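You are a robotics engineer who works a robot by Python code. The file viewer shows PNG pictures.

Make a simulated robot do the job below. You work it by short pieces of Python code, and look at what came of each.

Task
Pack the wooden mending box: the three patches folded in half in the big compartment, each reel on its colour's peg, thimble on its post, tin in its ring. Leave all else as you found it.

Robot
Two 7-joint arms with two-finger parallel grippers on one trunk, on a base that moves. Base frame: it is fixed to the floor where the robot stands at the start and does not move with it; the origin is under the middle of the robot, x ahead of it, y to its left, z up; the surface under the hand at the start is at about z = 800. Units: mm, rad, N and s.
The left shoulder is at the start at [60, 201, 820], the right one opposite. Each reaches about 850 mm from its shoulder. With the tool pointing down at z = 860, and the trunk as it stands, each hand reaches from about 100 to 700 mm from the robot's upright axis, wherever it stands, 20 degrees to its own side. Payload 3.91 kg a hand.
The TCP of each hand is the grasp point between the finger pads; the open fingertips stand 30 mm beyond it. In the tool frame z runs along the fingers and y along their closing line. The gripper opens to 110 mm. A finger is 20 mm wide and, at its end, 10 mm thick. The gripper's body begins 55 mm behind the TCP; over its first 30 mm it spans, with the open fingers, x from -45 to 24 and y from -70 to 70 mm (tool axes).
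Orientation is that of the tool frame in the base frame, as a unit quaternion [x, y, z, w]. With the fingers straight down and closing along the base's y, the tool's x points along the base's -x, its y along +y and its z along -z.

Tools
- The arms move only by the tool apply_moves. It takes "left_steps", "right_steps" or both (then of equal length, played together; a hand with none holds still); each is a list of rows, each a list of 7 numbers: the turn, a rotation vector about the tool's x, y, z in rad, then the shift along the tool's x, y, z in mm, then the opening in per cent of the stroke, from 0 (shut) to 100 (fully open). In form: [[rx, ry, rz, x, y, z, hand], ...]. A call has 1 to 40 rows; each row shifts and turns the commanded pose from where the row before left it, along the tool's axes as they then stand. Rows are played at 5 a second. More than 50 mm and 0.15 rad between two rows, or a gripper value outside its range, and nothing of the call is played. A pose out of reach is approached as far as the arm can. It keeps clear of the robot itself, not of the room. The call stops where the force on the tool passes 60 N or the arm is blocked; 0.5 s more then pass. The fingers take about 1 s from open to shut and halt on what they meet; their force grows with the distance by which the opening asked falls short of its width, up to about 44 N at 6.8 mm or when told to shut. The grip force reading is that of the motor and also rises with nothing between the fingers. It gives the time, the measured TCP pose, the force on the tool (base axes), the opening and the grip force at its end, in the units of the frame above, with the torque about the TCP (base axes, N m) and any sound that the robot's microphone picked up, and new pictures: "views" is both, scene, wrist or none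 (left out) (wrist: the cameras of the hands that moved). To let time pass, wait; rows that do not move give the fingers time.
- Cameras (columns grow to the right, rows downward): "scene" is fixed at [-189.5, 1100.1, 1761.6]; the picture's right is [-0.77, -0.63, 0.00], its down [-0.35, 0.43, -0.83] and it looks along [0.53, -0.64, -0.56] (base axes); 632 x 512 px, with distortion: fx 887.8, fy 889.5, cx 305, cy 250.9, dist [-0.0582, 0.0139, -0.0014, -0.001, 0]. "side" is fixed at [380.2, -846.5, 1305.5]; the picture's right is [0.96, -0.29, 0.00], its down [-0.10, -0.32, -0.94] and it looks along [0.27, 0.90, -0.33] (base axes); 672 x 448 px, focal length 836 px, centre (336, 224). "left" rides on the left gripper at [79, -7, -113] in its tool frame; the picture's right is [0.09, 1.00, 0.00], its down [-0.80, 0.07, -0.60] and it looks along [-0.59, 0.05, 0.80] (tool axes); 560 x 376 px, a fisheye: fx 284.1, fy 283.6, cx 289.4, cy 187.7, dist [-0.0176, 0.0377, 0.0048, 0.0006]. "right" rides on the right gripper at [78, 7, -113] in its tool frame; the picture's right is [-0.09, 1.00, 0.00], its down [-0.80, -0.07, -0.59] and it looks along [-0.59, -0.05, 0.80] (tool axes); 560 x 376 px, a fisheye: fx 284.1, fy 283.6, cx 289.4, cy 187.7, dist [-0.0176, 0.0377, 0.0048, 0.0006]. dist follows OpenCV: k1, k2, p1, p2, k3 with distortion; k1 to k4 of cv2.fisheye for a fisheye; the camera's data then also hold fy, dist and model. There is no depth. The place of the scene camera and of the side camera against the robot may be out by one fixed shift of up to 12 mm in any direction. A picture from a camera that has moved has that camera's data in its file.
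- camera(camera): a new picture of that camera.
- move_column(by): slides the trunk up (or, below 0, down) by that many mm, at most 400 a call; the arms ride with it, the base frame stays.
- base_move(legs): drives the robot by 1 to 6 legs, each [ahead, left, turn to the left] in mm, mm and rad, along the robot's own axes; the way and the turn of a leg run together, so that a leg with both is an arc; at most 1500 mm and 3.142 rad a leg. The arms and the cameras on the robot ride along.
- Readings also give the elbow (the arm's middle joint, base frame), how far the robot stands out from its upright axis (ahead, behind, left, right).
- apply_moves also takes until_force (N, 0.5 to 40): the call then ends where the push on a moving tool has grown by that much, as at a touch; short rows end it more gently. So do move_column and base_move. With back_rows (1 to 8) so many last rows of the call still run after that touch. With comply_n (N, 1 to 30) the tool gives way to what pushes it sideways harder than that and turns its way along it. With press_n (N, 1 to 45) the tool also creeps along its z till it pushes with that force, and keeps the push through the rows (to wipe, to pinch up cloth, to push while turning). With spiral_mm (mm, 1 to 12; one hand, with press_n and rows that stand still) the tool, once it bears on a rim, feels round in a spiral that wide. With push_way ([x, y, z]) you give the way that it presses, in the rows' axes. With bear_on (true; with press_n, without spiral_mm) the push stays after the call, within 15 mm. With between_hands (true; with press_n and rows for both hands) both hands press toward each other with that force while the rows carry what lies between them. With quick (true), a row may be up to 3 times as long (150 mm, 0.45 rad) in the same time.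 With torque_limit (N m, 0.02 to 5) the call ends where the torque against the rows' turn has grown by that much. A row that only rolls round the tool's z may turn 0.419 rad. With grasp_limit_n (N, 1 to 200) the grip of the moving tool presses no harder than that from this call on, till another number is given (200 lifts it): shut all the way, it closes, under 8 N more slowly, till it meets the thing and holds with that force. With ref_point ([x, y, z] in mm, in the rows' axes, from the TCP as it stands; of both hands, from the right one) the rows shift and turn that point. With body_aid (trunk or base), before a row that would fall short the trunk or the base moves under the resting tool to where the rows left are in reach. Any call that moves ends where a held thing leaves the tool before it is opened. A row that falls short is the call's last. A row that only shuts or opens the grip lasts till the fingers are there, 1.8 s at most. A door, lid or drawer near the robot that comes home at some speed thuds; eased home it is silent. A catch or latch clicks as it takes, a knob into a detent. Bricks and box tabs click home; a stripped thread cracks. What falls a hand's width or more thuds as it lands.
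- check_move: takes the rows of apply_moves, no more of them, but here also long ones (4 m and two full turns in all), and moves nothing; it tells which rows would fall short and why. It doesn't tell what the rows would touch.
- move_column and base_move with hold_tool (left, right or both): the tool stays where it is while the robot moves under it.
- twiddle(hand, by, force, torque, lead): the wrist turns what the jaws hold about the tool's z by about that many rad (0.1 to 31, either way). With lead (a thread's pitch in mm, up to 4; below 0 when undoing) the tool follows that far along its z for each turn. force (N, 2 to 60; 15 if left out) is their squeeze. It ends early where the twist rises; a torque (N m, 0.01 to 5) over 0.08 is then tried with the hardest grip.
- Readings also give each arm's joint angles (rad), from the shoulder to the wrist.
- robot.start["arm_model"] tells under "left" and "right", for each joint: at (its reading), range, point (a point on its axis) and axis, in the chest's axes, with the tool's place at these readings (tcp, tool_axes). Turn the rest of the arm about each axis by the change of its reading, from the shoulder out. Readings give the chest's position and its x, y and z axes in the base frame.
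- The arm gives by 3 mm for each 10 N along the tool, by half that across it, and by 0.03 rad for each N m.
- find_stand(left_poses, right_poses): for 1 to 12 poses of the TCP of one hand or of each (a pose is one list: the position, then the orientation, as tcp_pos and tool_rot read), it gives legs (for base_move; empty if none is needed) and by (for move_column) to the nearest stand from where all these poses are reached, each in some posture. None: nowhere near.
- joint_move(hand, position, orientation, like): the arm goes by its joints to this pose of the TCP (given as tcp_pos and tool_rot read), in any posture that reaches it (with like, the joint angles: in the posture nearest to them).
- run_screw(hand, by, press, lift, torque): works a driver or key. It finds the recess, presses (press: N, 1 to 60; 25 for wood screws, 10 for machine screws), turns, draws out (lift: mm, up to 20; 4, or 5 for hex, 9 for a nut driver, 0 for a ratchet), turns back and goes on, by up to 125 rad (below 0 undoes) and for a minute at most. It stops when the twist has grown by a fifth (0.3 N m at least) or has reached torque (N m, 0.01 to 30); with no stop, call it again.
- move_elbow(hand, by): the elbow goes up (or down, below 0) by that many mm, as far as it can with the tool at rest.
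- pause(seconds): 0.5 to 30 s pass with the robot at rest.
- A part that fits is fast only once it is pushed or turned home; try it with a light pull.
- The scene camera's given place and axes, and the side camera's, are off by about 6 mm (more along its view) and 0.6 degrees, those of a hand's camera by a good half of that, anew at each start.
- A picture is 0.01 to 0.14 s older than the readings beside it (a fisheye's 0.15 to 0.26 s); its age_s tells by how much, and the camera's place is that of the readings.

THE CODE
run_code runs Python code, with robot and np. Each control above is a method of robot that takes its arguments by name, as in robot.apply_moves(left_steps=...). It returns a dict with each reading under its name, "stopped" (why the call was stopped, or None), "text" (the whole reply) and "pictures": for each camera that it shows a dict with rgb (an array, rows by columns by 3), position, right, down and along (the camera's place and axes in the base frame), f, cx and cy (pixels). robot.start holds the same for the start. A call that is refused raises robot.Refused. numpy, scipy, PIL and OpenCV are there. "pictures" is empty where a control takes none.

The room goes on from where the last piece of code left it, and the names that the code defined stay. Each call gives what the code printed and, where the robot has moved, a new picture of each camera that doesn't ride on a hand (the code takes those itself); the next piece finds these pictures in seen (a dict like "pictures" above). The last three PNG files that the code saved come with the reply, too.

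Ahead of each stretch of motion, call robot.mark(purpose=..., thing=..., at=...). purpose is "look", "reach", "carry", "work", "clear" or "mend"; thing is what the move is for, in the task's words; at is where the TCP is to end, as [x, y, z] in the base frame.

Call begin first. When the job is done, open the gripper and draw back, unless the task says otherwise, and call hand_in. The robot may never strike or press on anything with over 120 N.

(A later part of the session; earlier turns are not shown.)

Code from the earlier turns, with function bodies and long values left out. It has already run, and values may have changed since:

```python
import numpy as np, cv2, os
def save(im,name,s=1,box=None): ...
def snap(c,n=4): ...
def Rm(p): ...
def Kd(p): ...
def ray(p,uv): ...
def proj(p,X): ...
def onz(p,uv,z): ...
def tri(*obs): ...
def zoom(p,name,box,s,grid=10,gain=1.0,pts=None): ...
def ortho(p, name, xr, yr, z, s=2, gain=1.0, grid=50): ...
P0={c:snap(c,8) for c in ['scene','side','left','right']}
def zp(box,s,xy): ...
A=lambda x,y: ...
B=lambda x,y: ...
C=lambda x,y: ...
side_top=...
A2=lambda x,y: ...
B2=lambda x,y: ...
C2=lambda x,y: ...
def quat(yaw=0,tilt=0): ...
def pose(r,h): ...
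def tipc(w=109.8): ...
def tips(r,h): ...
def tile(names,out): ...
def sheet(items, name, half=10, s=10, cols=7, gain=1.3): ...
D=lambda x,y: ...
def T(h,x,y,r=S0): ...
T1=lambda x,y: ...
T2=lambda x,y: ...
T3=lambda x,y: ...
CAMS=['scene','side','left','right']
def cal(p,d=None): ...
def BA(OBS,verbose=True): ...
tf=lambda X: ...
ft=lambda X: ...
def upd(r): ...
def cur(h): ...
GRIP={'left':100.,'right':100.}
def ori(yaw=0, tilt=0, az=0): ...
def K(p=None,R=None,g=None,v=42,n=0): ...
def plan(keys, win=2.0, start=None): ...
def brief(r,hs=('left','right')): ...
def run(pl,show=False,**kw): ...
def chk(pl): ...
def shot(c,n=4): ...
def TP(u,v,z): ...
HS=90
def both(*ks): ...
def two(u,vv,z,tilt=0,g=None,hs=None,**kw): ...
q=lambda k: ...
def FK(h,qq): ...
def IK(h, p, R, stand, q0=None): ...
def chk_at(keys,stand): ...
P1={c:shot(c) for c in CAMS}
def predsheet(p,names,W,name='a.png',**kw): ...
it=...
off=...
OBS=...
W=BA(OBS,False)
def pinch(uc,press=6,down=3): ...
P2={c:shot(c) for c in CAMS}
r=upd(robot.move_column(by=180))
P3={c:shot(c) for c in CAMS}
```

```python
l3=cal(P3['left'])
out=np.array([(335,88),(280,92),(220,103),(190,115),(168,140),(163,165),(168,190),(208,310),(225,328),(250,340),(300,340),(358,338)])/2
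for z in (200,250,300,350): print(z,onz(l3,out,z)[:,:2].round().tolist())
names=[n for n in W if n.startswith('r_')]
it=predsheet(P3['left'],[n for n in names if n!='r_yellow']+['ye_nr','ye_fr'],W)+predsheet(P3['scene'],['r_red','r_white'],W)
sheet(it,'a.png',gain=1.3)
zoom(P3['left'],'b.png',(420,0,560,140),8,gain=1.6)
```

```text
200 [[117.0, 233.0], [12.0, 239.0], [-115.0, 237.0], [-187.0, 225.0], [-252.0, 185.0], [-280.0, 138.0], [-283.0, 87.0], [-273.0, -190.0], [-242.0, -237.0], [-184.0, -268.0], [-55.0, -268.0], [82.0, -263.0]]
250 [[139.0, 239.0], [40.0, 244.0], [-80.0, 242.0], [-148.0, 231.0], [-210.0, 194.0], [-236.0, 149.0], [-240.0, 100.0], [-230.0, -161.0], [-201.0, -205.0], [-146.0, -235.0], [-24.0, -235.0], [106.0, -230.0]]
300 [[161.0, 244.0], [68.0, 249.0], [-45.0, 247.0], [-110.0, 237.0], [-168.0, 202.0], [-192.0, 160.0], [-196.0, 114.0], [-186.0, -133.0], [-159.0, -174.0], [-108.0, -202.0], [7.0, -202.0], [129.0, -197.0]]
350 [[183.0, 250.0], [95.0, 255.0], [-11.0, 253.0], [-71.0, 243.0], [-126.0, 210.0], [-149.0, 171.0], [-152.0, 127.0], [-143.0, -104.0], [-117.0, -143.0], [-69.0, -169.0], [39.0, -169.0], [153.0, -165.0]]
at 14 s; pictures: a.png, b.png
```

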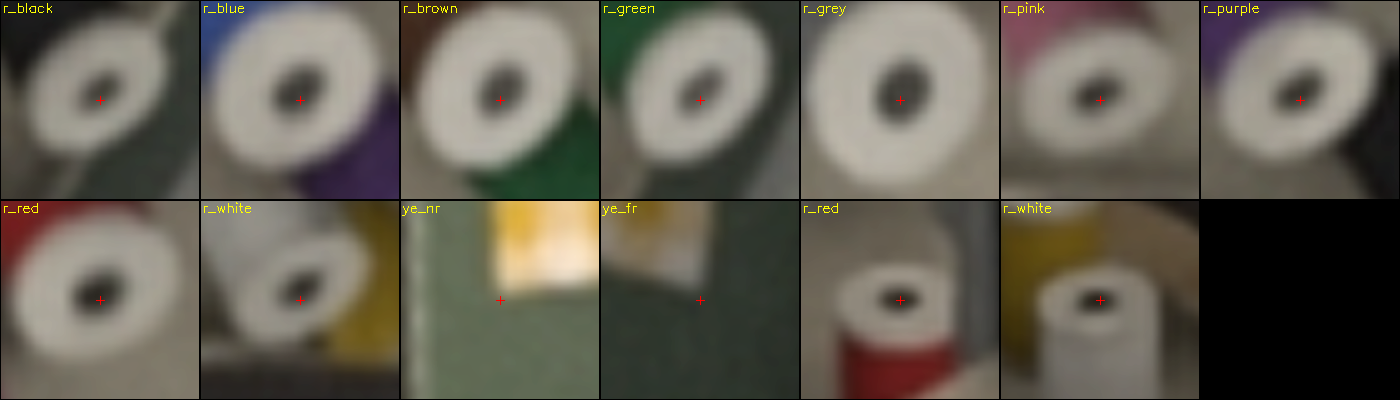

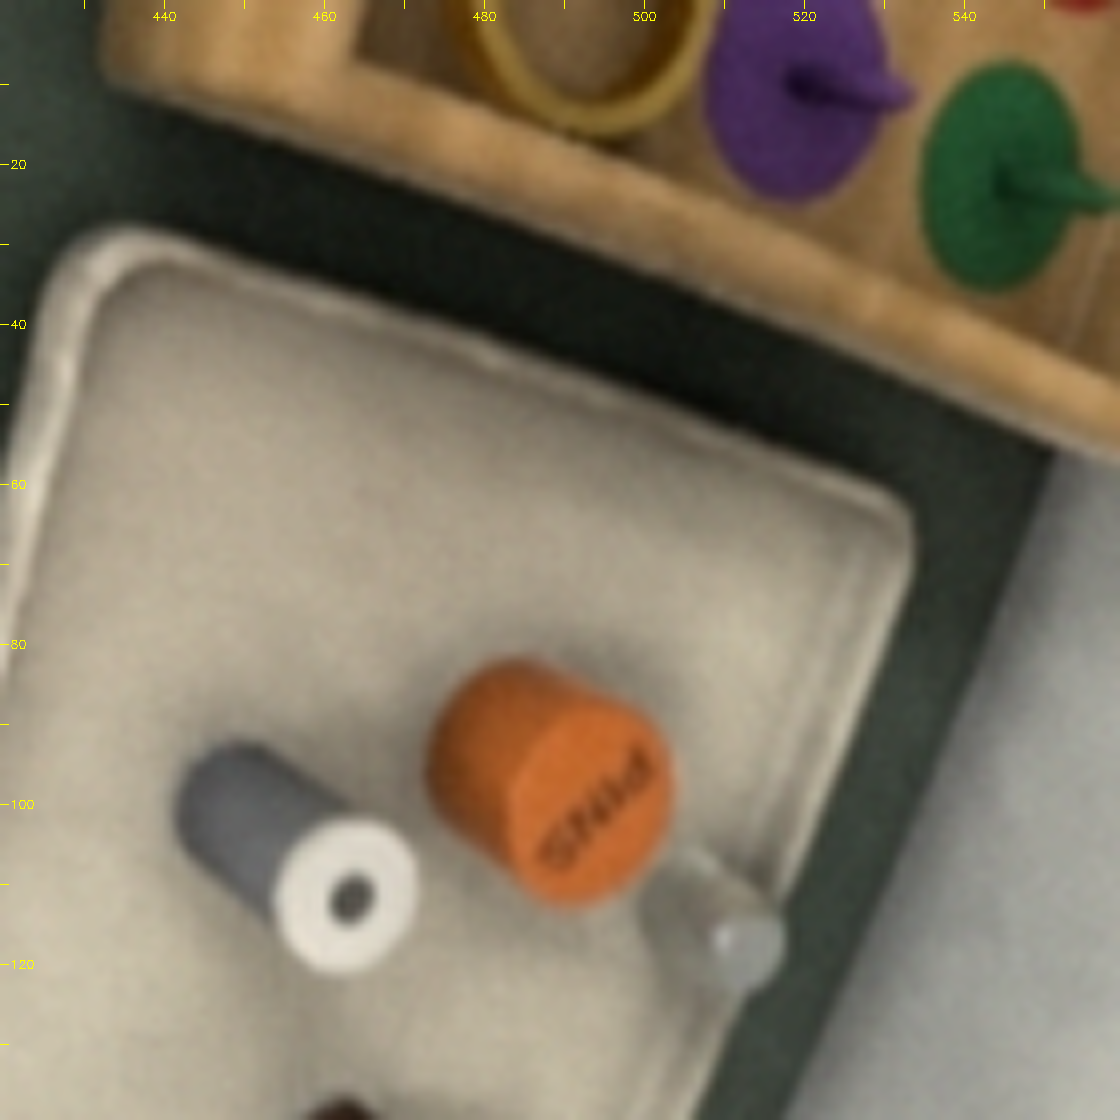

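```python
off=[(0,-.9),(-.2,-1),(.1,-1.1),(.1,-1.1),(.2,-.7),(-.2,-.7),(0,-.9),(-.2,-.7),(.1,-1),(-.3,-.6),(.3,-.8),(-.1,-.1),(-.3,.1)]
for a,o in zip(it,off): OBS.append((a[1],a[0],a[2]+o,.5))
save(np.clip(P3['right']['rgb']*1.5,0,255).astype(np.uint8),'a.png',2.4)
ortho(cal(P3['right']),'b.png',(-600,700),(-400,1600),0,.6,1.8,grid=200)
W=BA(OBS,False)
```

```text
scene [-1.3  1.7 -5.   0.9  9.8 -2.8] [2.7 2.6 2.5 1.7 1.8 1.3]
side [-5.1  3.7  5.1 -3.8 -1.1  2.4] [1.3 1.4 2.1 1.  1.1 1.4]
left [ 2.7 -1.3  8.3 -5.6 -5.1 -0.2] [0.4 0.7 0.9 1.5 1.4 1.2]
right [-2.2  4.1  1.9  3.5 -2.6  4.5] [0.3 0.7 0.9 1.9 1.1 1.3]
tip [29.8  0.8 -0.3] {'peg': np.float64(832.1), 'reel': np.float64(843.9), 'tab': np.float64(801.7)} [1.2 1.1 1. ] cost 36.19737693919511 126
  res left (10, -54.9) [0.2 1.4]
at 14 s; pictures: a.png, b.png
```

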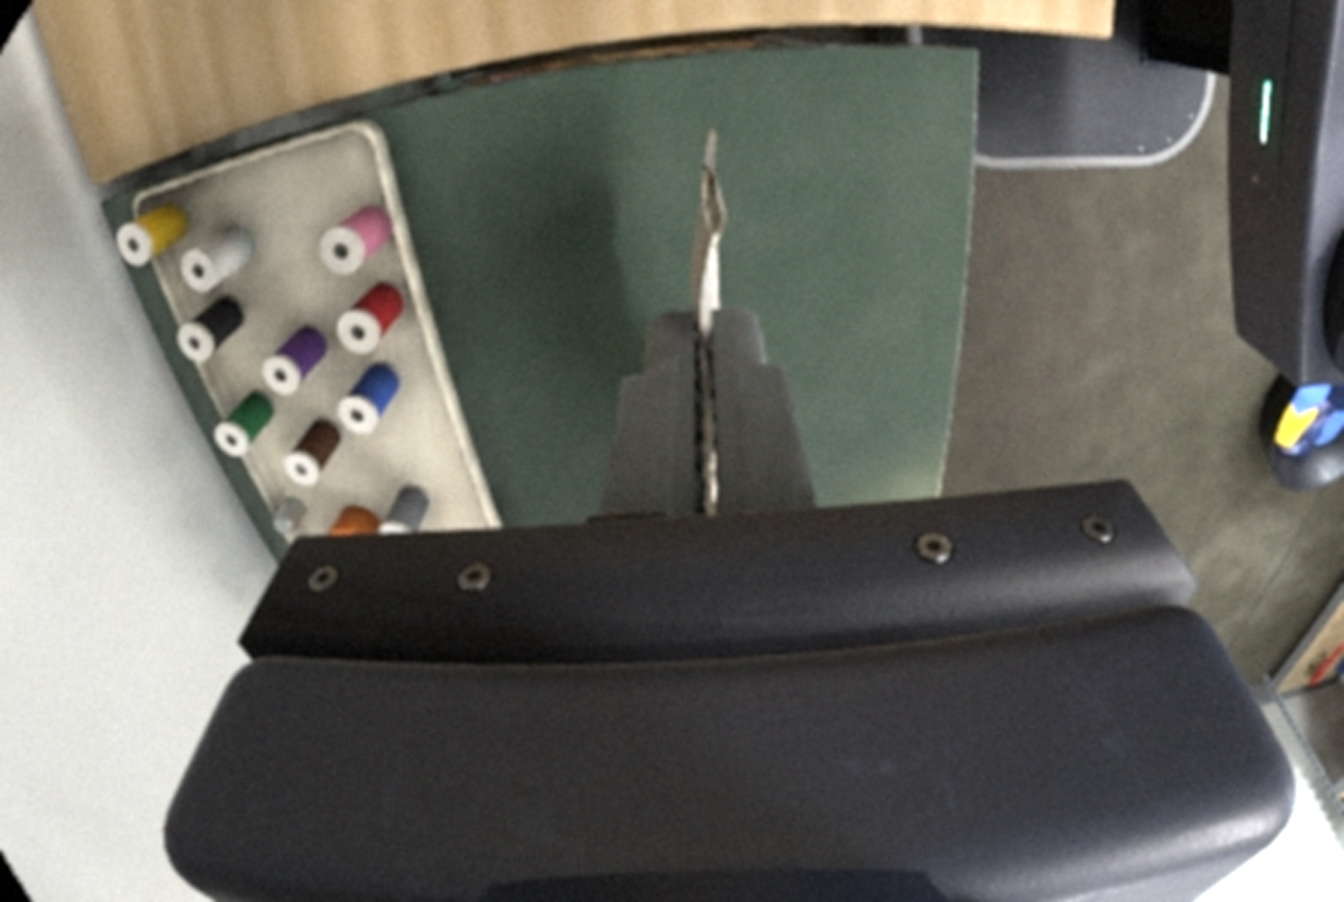

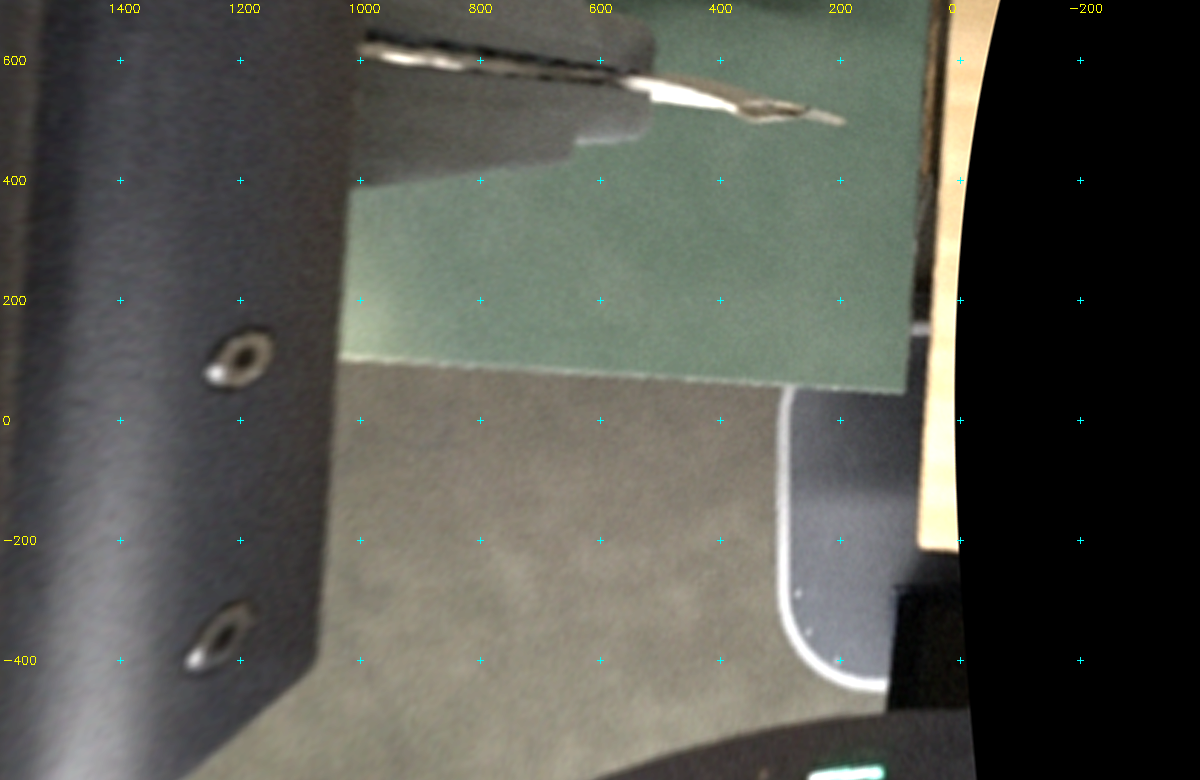

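```python
tgt=TP(68,720,0); print(tgt)
robot.mark(purpose='carry',thing='beige patch',at=[float(a) for a in cur('left')[0]+tgt])
r=upd(robot.base_move(legs=[[float(tgt[0]),float(tgt[1]),0]])); print(r['text'])
P4={c:shot(c) for c in CAMS}
save(P4['left']['rgb'],'a.png',2); save(P4['right']['rgb'],'b.png',2)
```

```text
[116.2 713.8   0. ]
time: 18.0
left_tcp_pos: [634.1, 978.6, 1008.7]
left_tool_rot: [0.73, 0.684, -0.001, 0.001]
left_force: [0.1, -0.3, 0.0]
left_wrist_torque: [-0.01, 0.02, 0.0]
left_gripper_width: 2.3
left_grip_force: 44.2
left_joint angles: [0.108, 0.48, 0.223, 1.351, -0.459, 1.374, -1.442]
left_elbow: [331.0, 1037.0, 1275.0]
right_tcp_pos: [621.6, 799.8, 1007.7]
right_tool_rot: [-0.684, 0.73, 0.0, 0.0]
right_force: [0.0, 0.6, -0.1]
right_wrist_torque: [-0.03, -0.02, -0.01]
right_gripper_width: 2.3
right_grip_force: 12.5
right_joint angles: [-0.417, 0.949, 0.515, 1.016, -0.656, 1.543, -0.599]
right_elbow: [427.0, 553.0, 1223.0]
trunk travel left (down, up): [-444.0, 146.0]
robot x, y, heading: [117.9, 717.4, -0.001]
stands out: [580.0, 290.0, 390.0, 290.0]
chest position: [118.0, 718.2, 999.3]
chest axes: [[1.0, -0.0002, -0.0024], [0.0002, 1.0, -0.001], [0.0024, 0.001, 1.0]]
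at 18 s; pictures: scene, side, a.png, b.png
```

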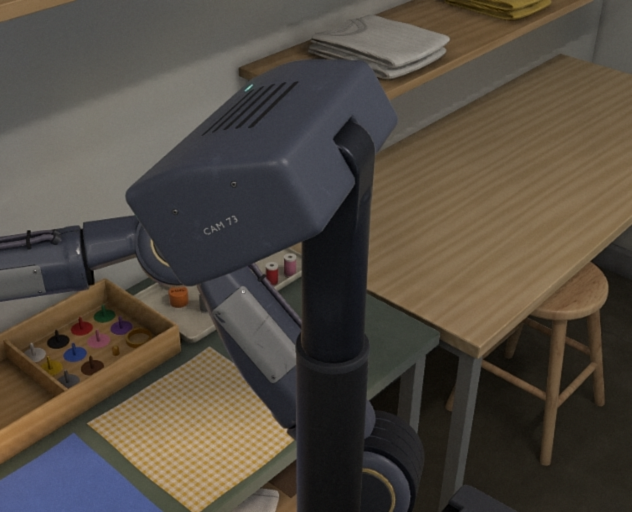

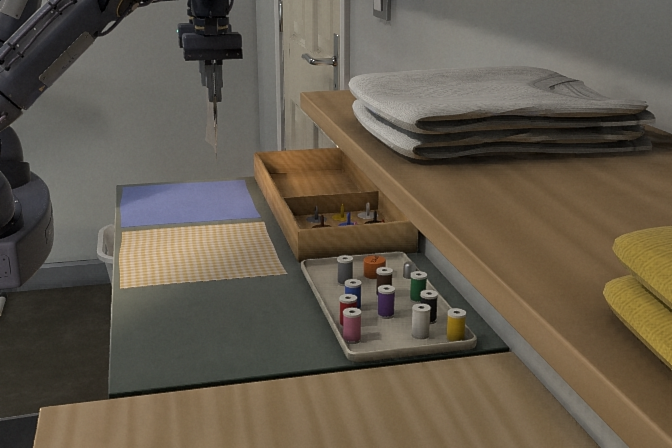

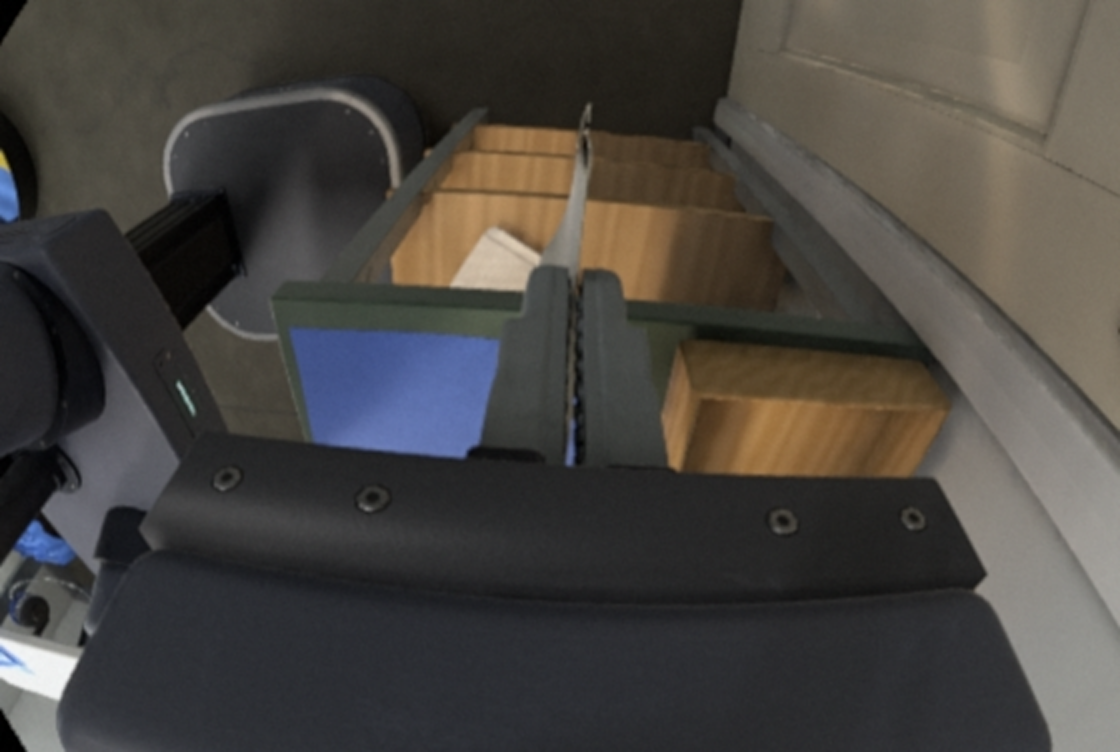

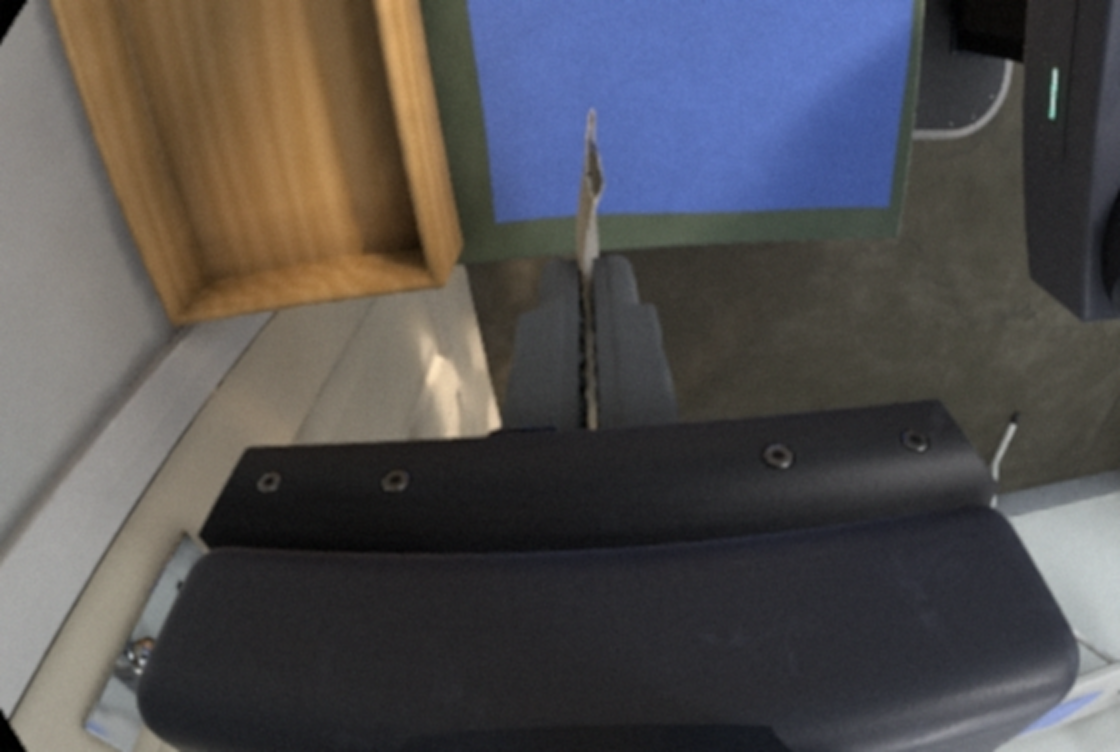

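```python
l4,r4=cal(P4['left']),cal(P4['right']); sc,si=cal(P0['scene']),cal(P0['side'])
H=lambda x,y: np.array([x,y])/2-.25
print('bl_fl',tf(onz(r4,H(496,222),801.7)),tf(W['bl_fl']))
print('bl_nl',tf(onz(r4,H(891,207),801.7)),tf(onz(l4,H(290,328),801.7)))
print('box fl top',[tf(x) if i==0 else x for i,x in enumerate(tri((r4,H(444,286)),(l4,H(691,393)),(si,B2(680,326))))])
print('box bl top',[tf(x) if i==0 else x for i,x in enumerate(tri((r4,H(175,324)),(l4,H(950,405))))])
print('box fl bot',[tf(x) if i==0 else x for i,x in enumerate(tri((r4,H(462,243)),(l4,H(682,340))))])
print('floor back left',tf(onz(r4,H(206,278),808)))
ortho(r4,'a.png',(380,950),(600,950),856,2.2)
ortho(r4,'b.png',(380,950),(600,950),807,2.2)
tile(['a.png','b.png'],'c.png')
# hanging length
s4=cal(P4['side']); zoom(P4['side'],'d.png',(170,70,260,180),7,gain=1.4)
```

```text
bl_fl [622.7 881.  801.7] [621.4 877.6 801.8]
bl_nl [371.  883.1 801.7] [372.4 883.5 801.7]
box fl top [array([645.9, 893.5, 854.4]), [1.3096197613124079, 1.1016008407180629, 0.9509298418106232]]
box bl top [array([841.4, 895.9, 852.2]), [0.09099146306030467, 0.09099146306002212]]
box fl bot [array([647.2, 893.6, 798. ]), [0.3641859281127746, 0.364185928113008]]
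floor back left [837.7 885.4 808. ]
at 18 s; pictures: c.png, d.png
```

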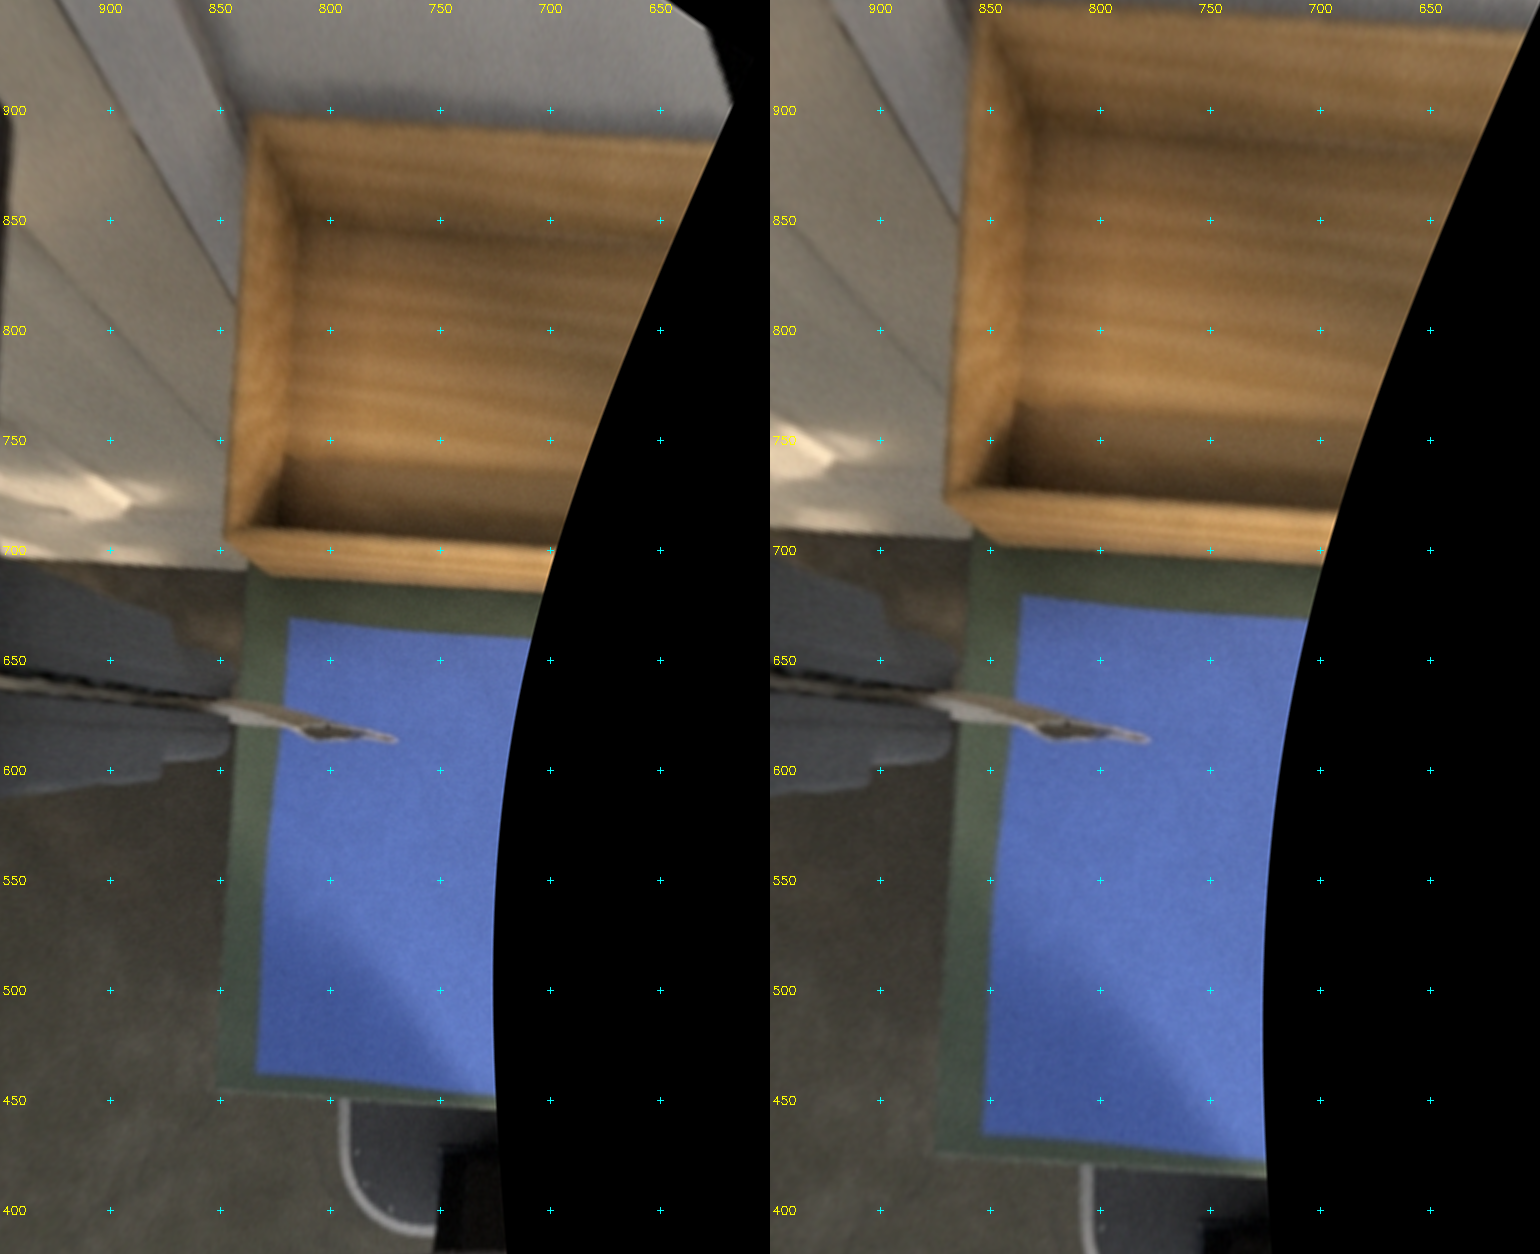

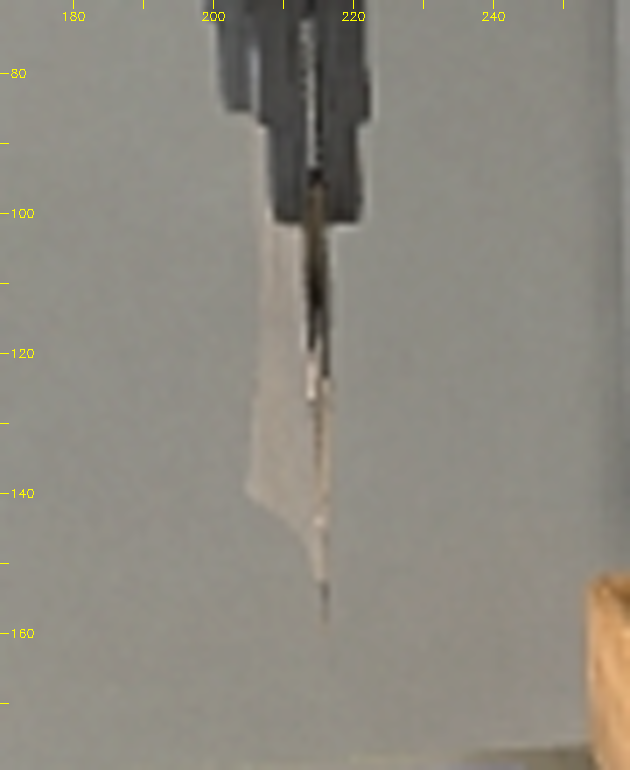

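```python
VC=746.5
pl=plan(both(two(740,VC+15,980,22,v=40),two(812,VC,972,30,v=30),two(816,VC,930,30,v=20)),win=3)
c=chk(pl)
if 'every row' in c['text']:
    robot.mark(purpose='carry',thing='beige patch',at=[float(a) for a in pl['left'][1][-1][0]])
    r=run(pl)
    P5={c:shot(c) for c in ['left','right','side']}
    save(P5['left']['rgb'],'a.png',2); save(P5['right']['rgb'],'b.png',2); zoom(P5['side'],'c.png',(220,60,420,260),5,gain=1.4,grid=20)
```

```text
14 rows: every row is in reach
t 21.9 stopped: None
  left tf [801.1 835.9 956.2] F [-0.5, -1.6, 0.5] T [-0.04, 0.03, -0.01] w 2.3 gf 44.0 q [-0.227, 1.075, 0.169, 0.756, -0.691, 0.958, -1.154] elb [465.0, 911.0, 1174.0]
  right tf [800.9 656.2 956.3] F [0.0, 1.8, 0.0] T [0.01, 0.02, 0.0] w 2.3 gf 12.5 q [-0.072, 1.0, 0.387, 0.901, -0.967, 0.988, -0.941] elb [459.0, 472.0, 1178.0]
  miss left [ 0.1 -0.6  0.2] 0.0017
  miss right [-0.1 -0.3  0.3] 0.0035
at 22 s; pictures: scene, side, a.png, b.png, c.png
```

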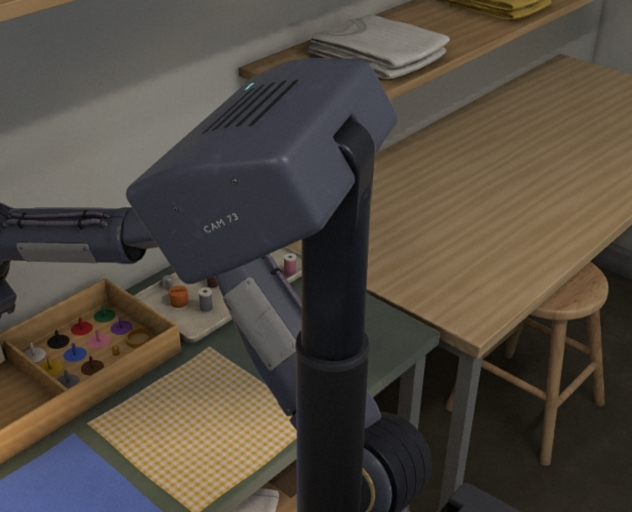

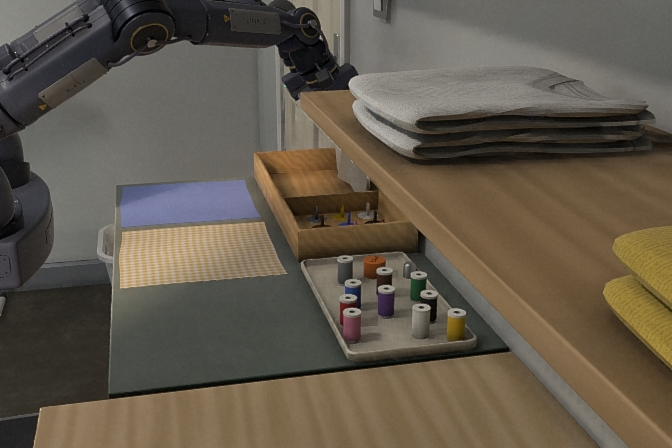

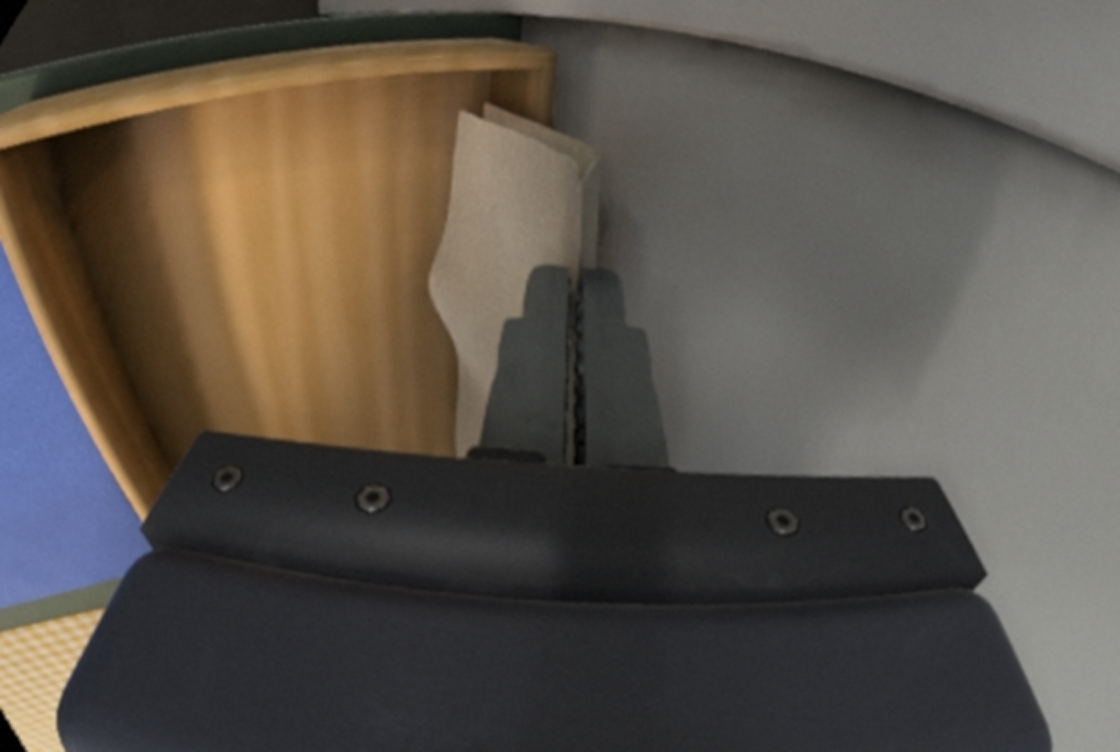

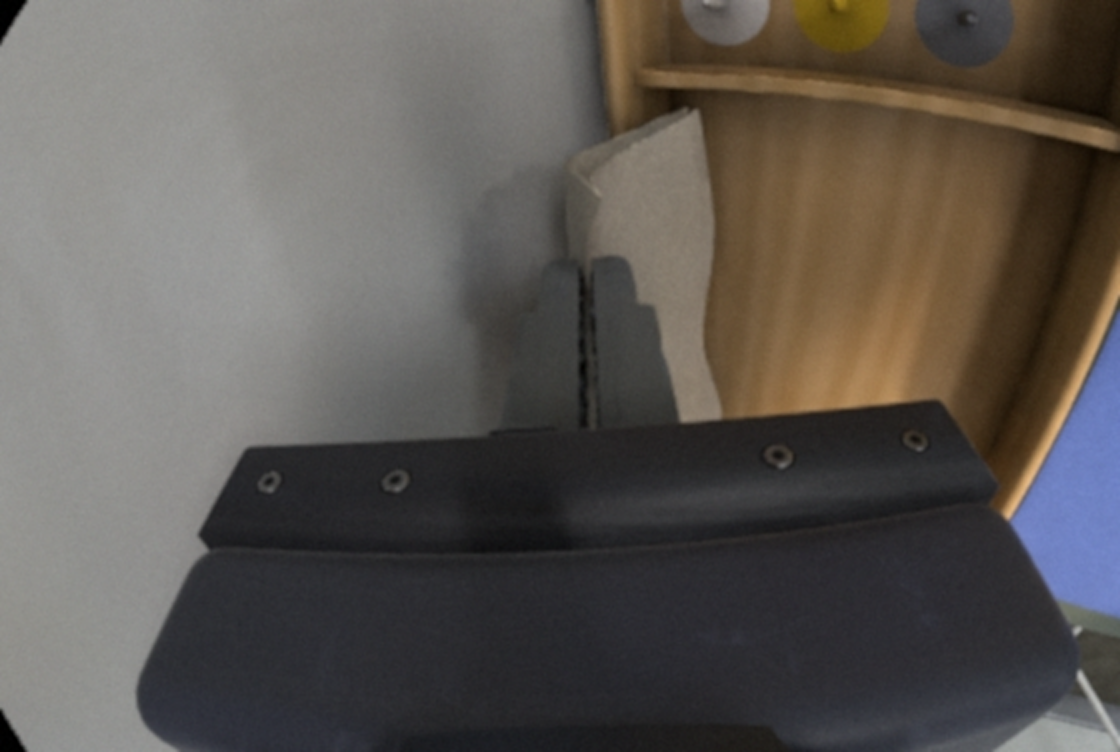

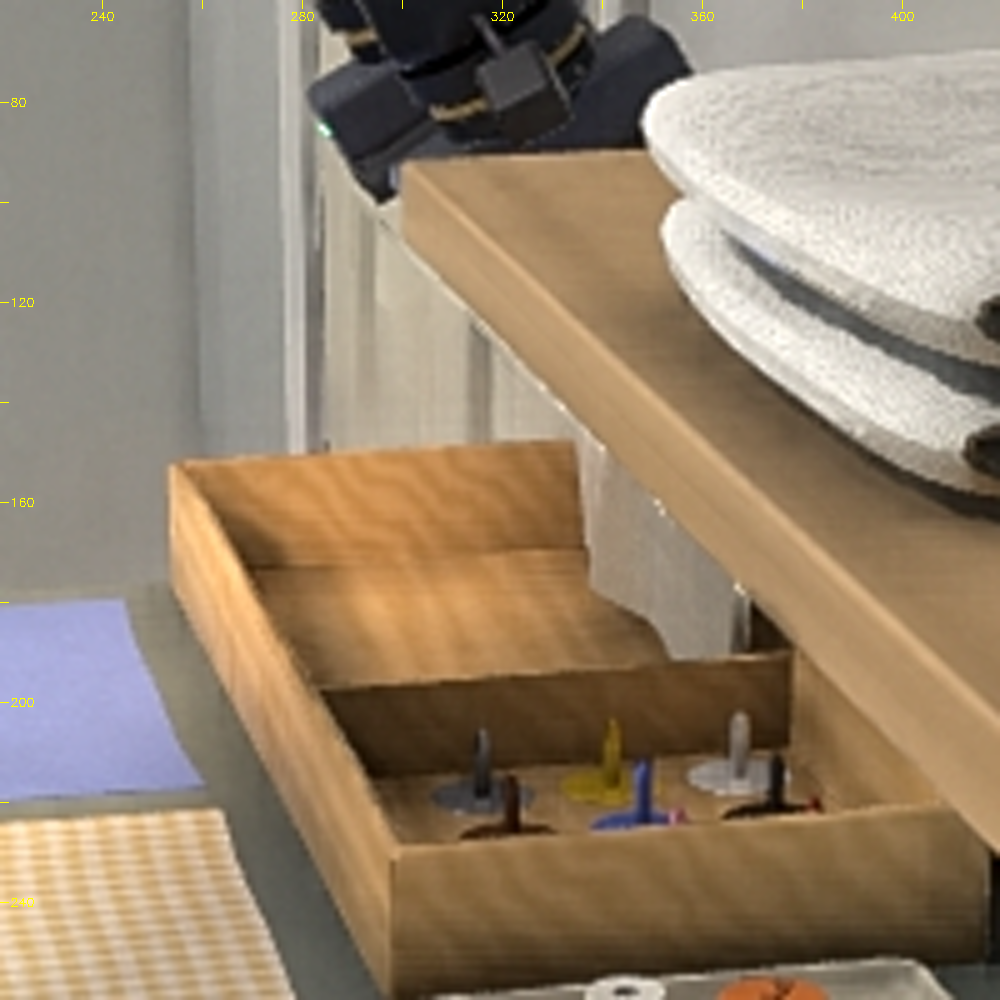

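```python
def laykeys(z0=807,du=0):
    dz=z0-807
    return [two(816+du,VC,913+dz,30,v=18),two(792+du,VC,895+dz,29,v=18),two(762+du,VC,868+dz,26,v=18),two(733+du,VC,842+dz,23,v=18),two(710+du,VC,819+dz,20,v=16)]
pl=plan(both(*laykeys()),win=1.5)
c=chk(pl)
if 'every row' in c['text']:
    robot.mark(purpose='work',thing='beige patch',at=[float(a) for a in pl['left'][1][-1][0]])
    r=run(pl)
    P6={c:shot(c) for c in ['left','right','side']}
    save(P6['left']['rgb'],'a.png',2); save(P6['right']['rgb'],'b.png',2); zoom(P6['side'],'c.png',(220,100,420,260),5,gain=1.4,grid=20)
```

```text
11 rows: every row is in reach
t 24.6 stopped: None
  left tf [700.  836.2 847. ] F [-0.4, -1.9, 0.2] T [-0.04, -0.03, -0.01] w 2.3 gf 44.8 q [-0.202, 0.976, 0.094, 1.269, -0.714, 0.747, -0.953] elb [450.0, 931.0, 1197.0]
  right tf [699.7 656.2 847.5] F [0.1, 2.1, -0.1] T [0.01, -0.01, 0.0] w 2.3 gf 12.3 q [-0.028, 0.932, 0.304, 1.363, -0.986, 0.817, -0.7] elb [447.0, 454.0, 1192.0]
  miss left [ 0.3 -0.3 -0.2] 0.0029
  miss right [-0.  -0.3  0.3] 0.0019
at 25 s; pictures: scene, side, a.png, b.png, c.png
```

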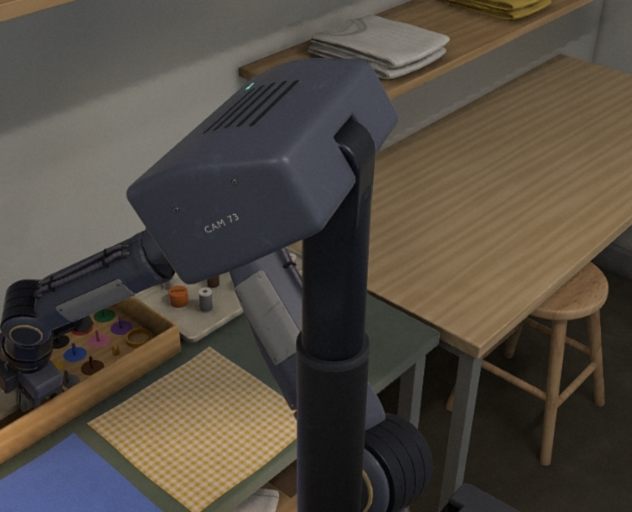

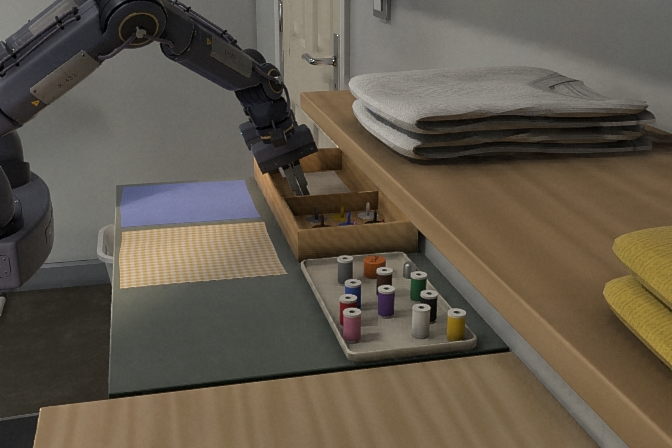

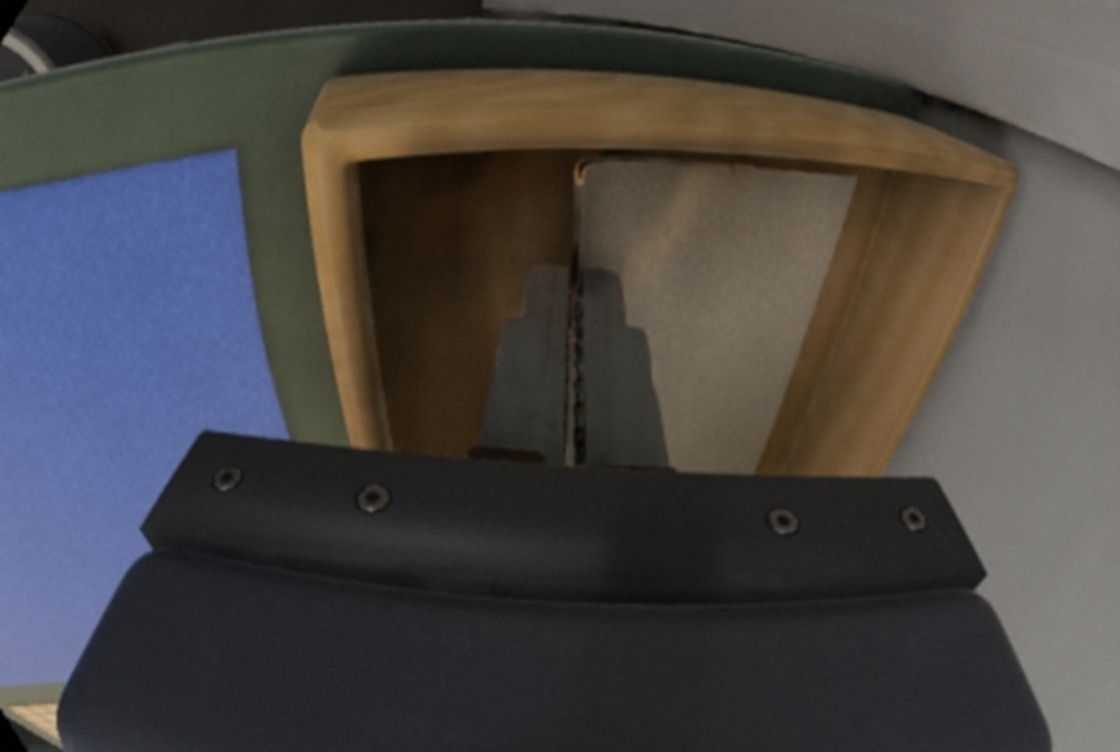

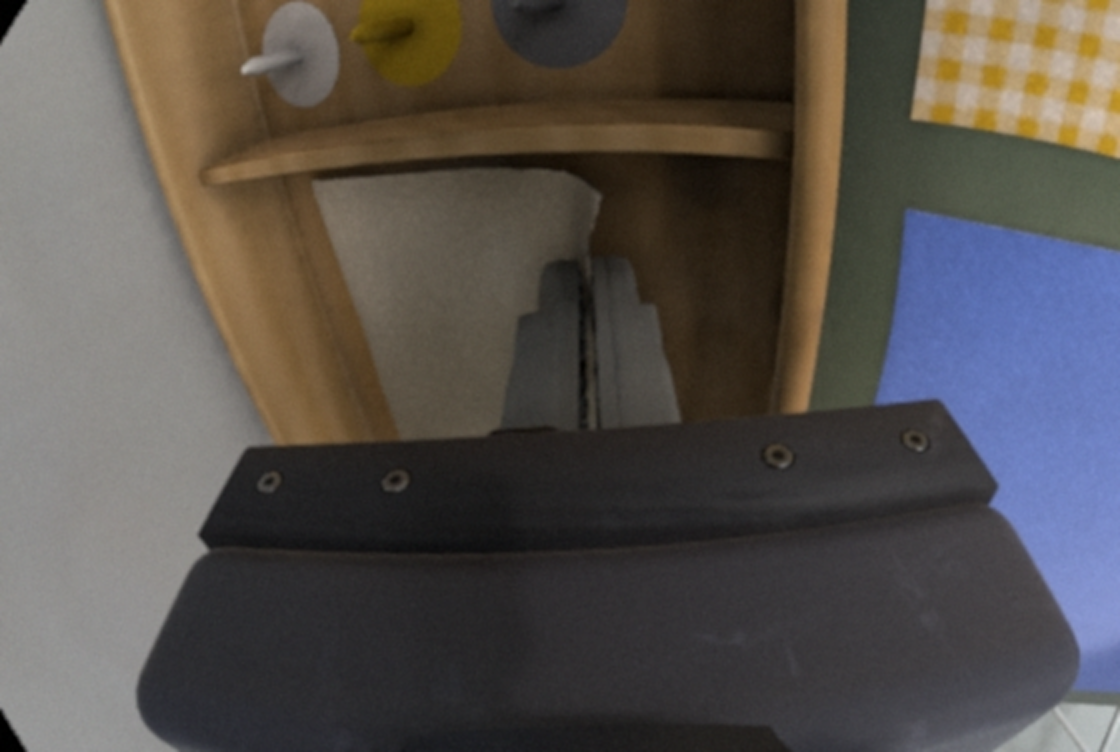

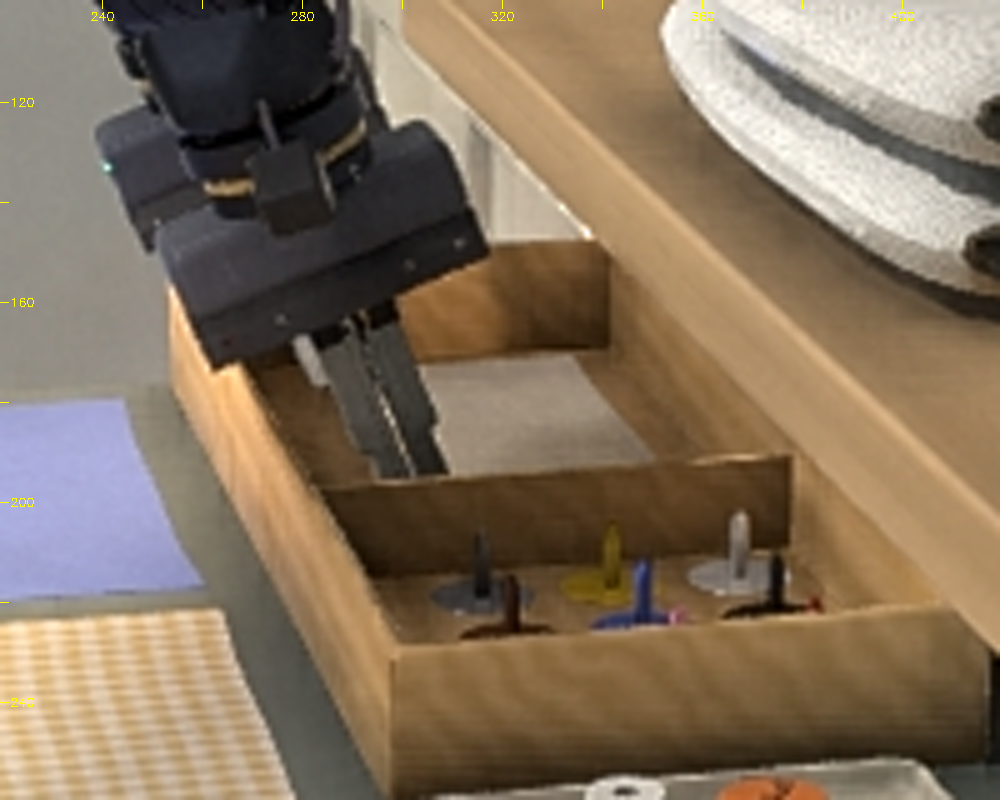

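```python
def release_keys(z,u=710):
    return [two(u,VC,z,20,22,n=3),two(u-10,VC,z+32,18,24,v=18),two(u-25,VC-8,z+85,12,32,v=32)]
pl=plan(both(*release_keys(819)),win=1.5)
robot.mark(purpose='clear',thing='beige patch',at=[float(a) for a in pl['left'][1][-1][0]])
r=run(pl)
P7={c:shot(c) for c in ['left','right','side']}
save(P7['left']['rgb'],'a.png',2); save(P7['right']['rgb'],'b.png',2); zoom(P7['side'],'c.png',(220,100,420,260),5,gain=1.4,grid=20)
```

```text
t 28.0 stopped: None
  left tf [678.  828.8 933.6] F [-0.3, 0.0, 0.1] T [-0.01, -0.02, -0.01] w 33.8 gf 0.0 q [-0.234, 0.876, 0.176, 1.155, -0.595, 1.094, -1.059] elb [428.0, 936.0, 1224.0]
  right tf [678.4 648.6 933.3] F [0.0, 0.1, 0.0] T [-0.02, 0.0, -0.01] w 33.4 gf 0.0 q [-0.01, 0.82, 0.433, 1.265, -0.812, 1.136, -0.873] elb [423.0, 439.0, 1218.0]
  miss left [-0.8  0.3  0.3] 0.0055
  miss right [-0.4  0.1 -0. ] 0.002
at 28 s; pictures: scene, side, a.png, b.png, c.png
```

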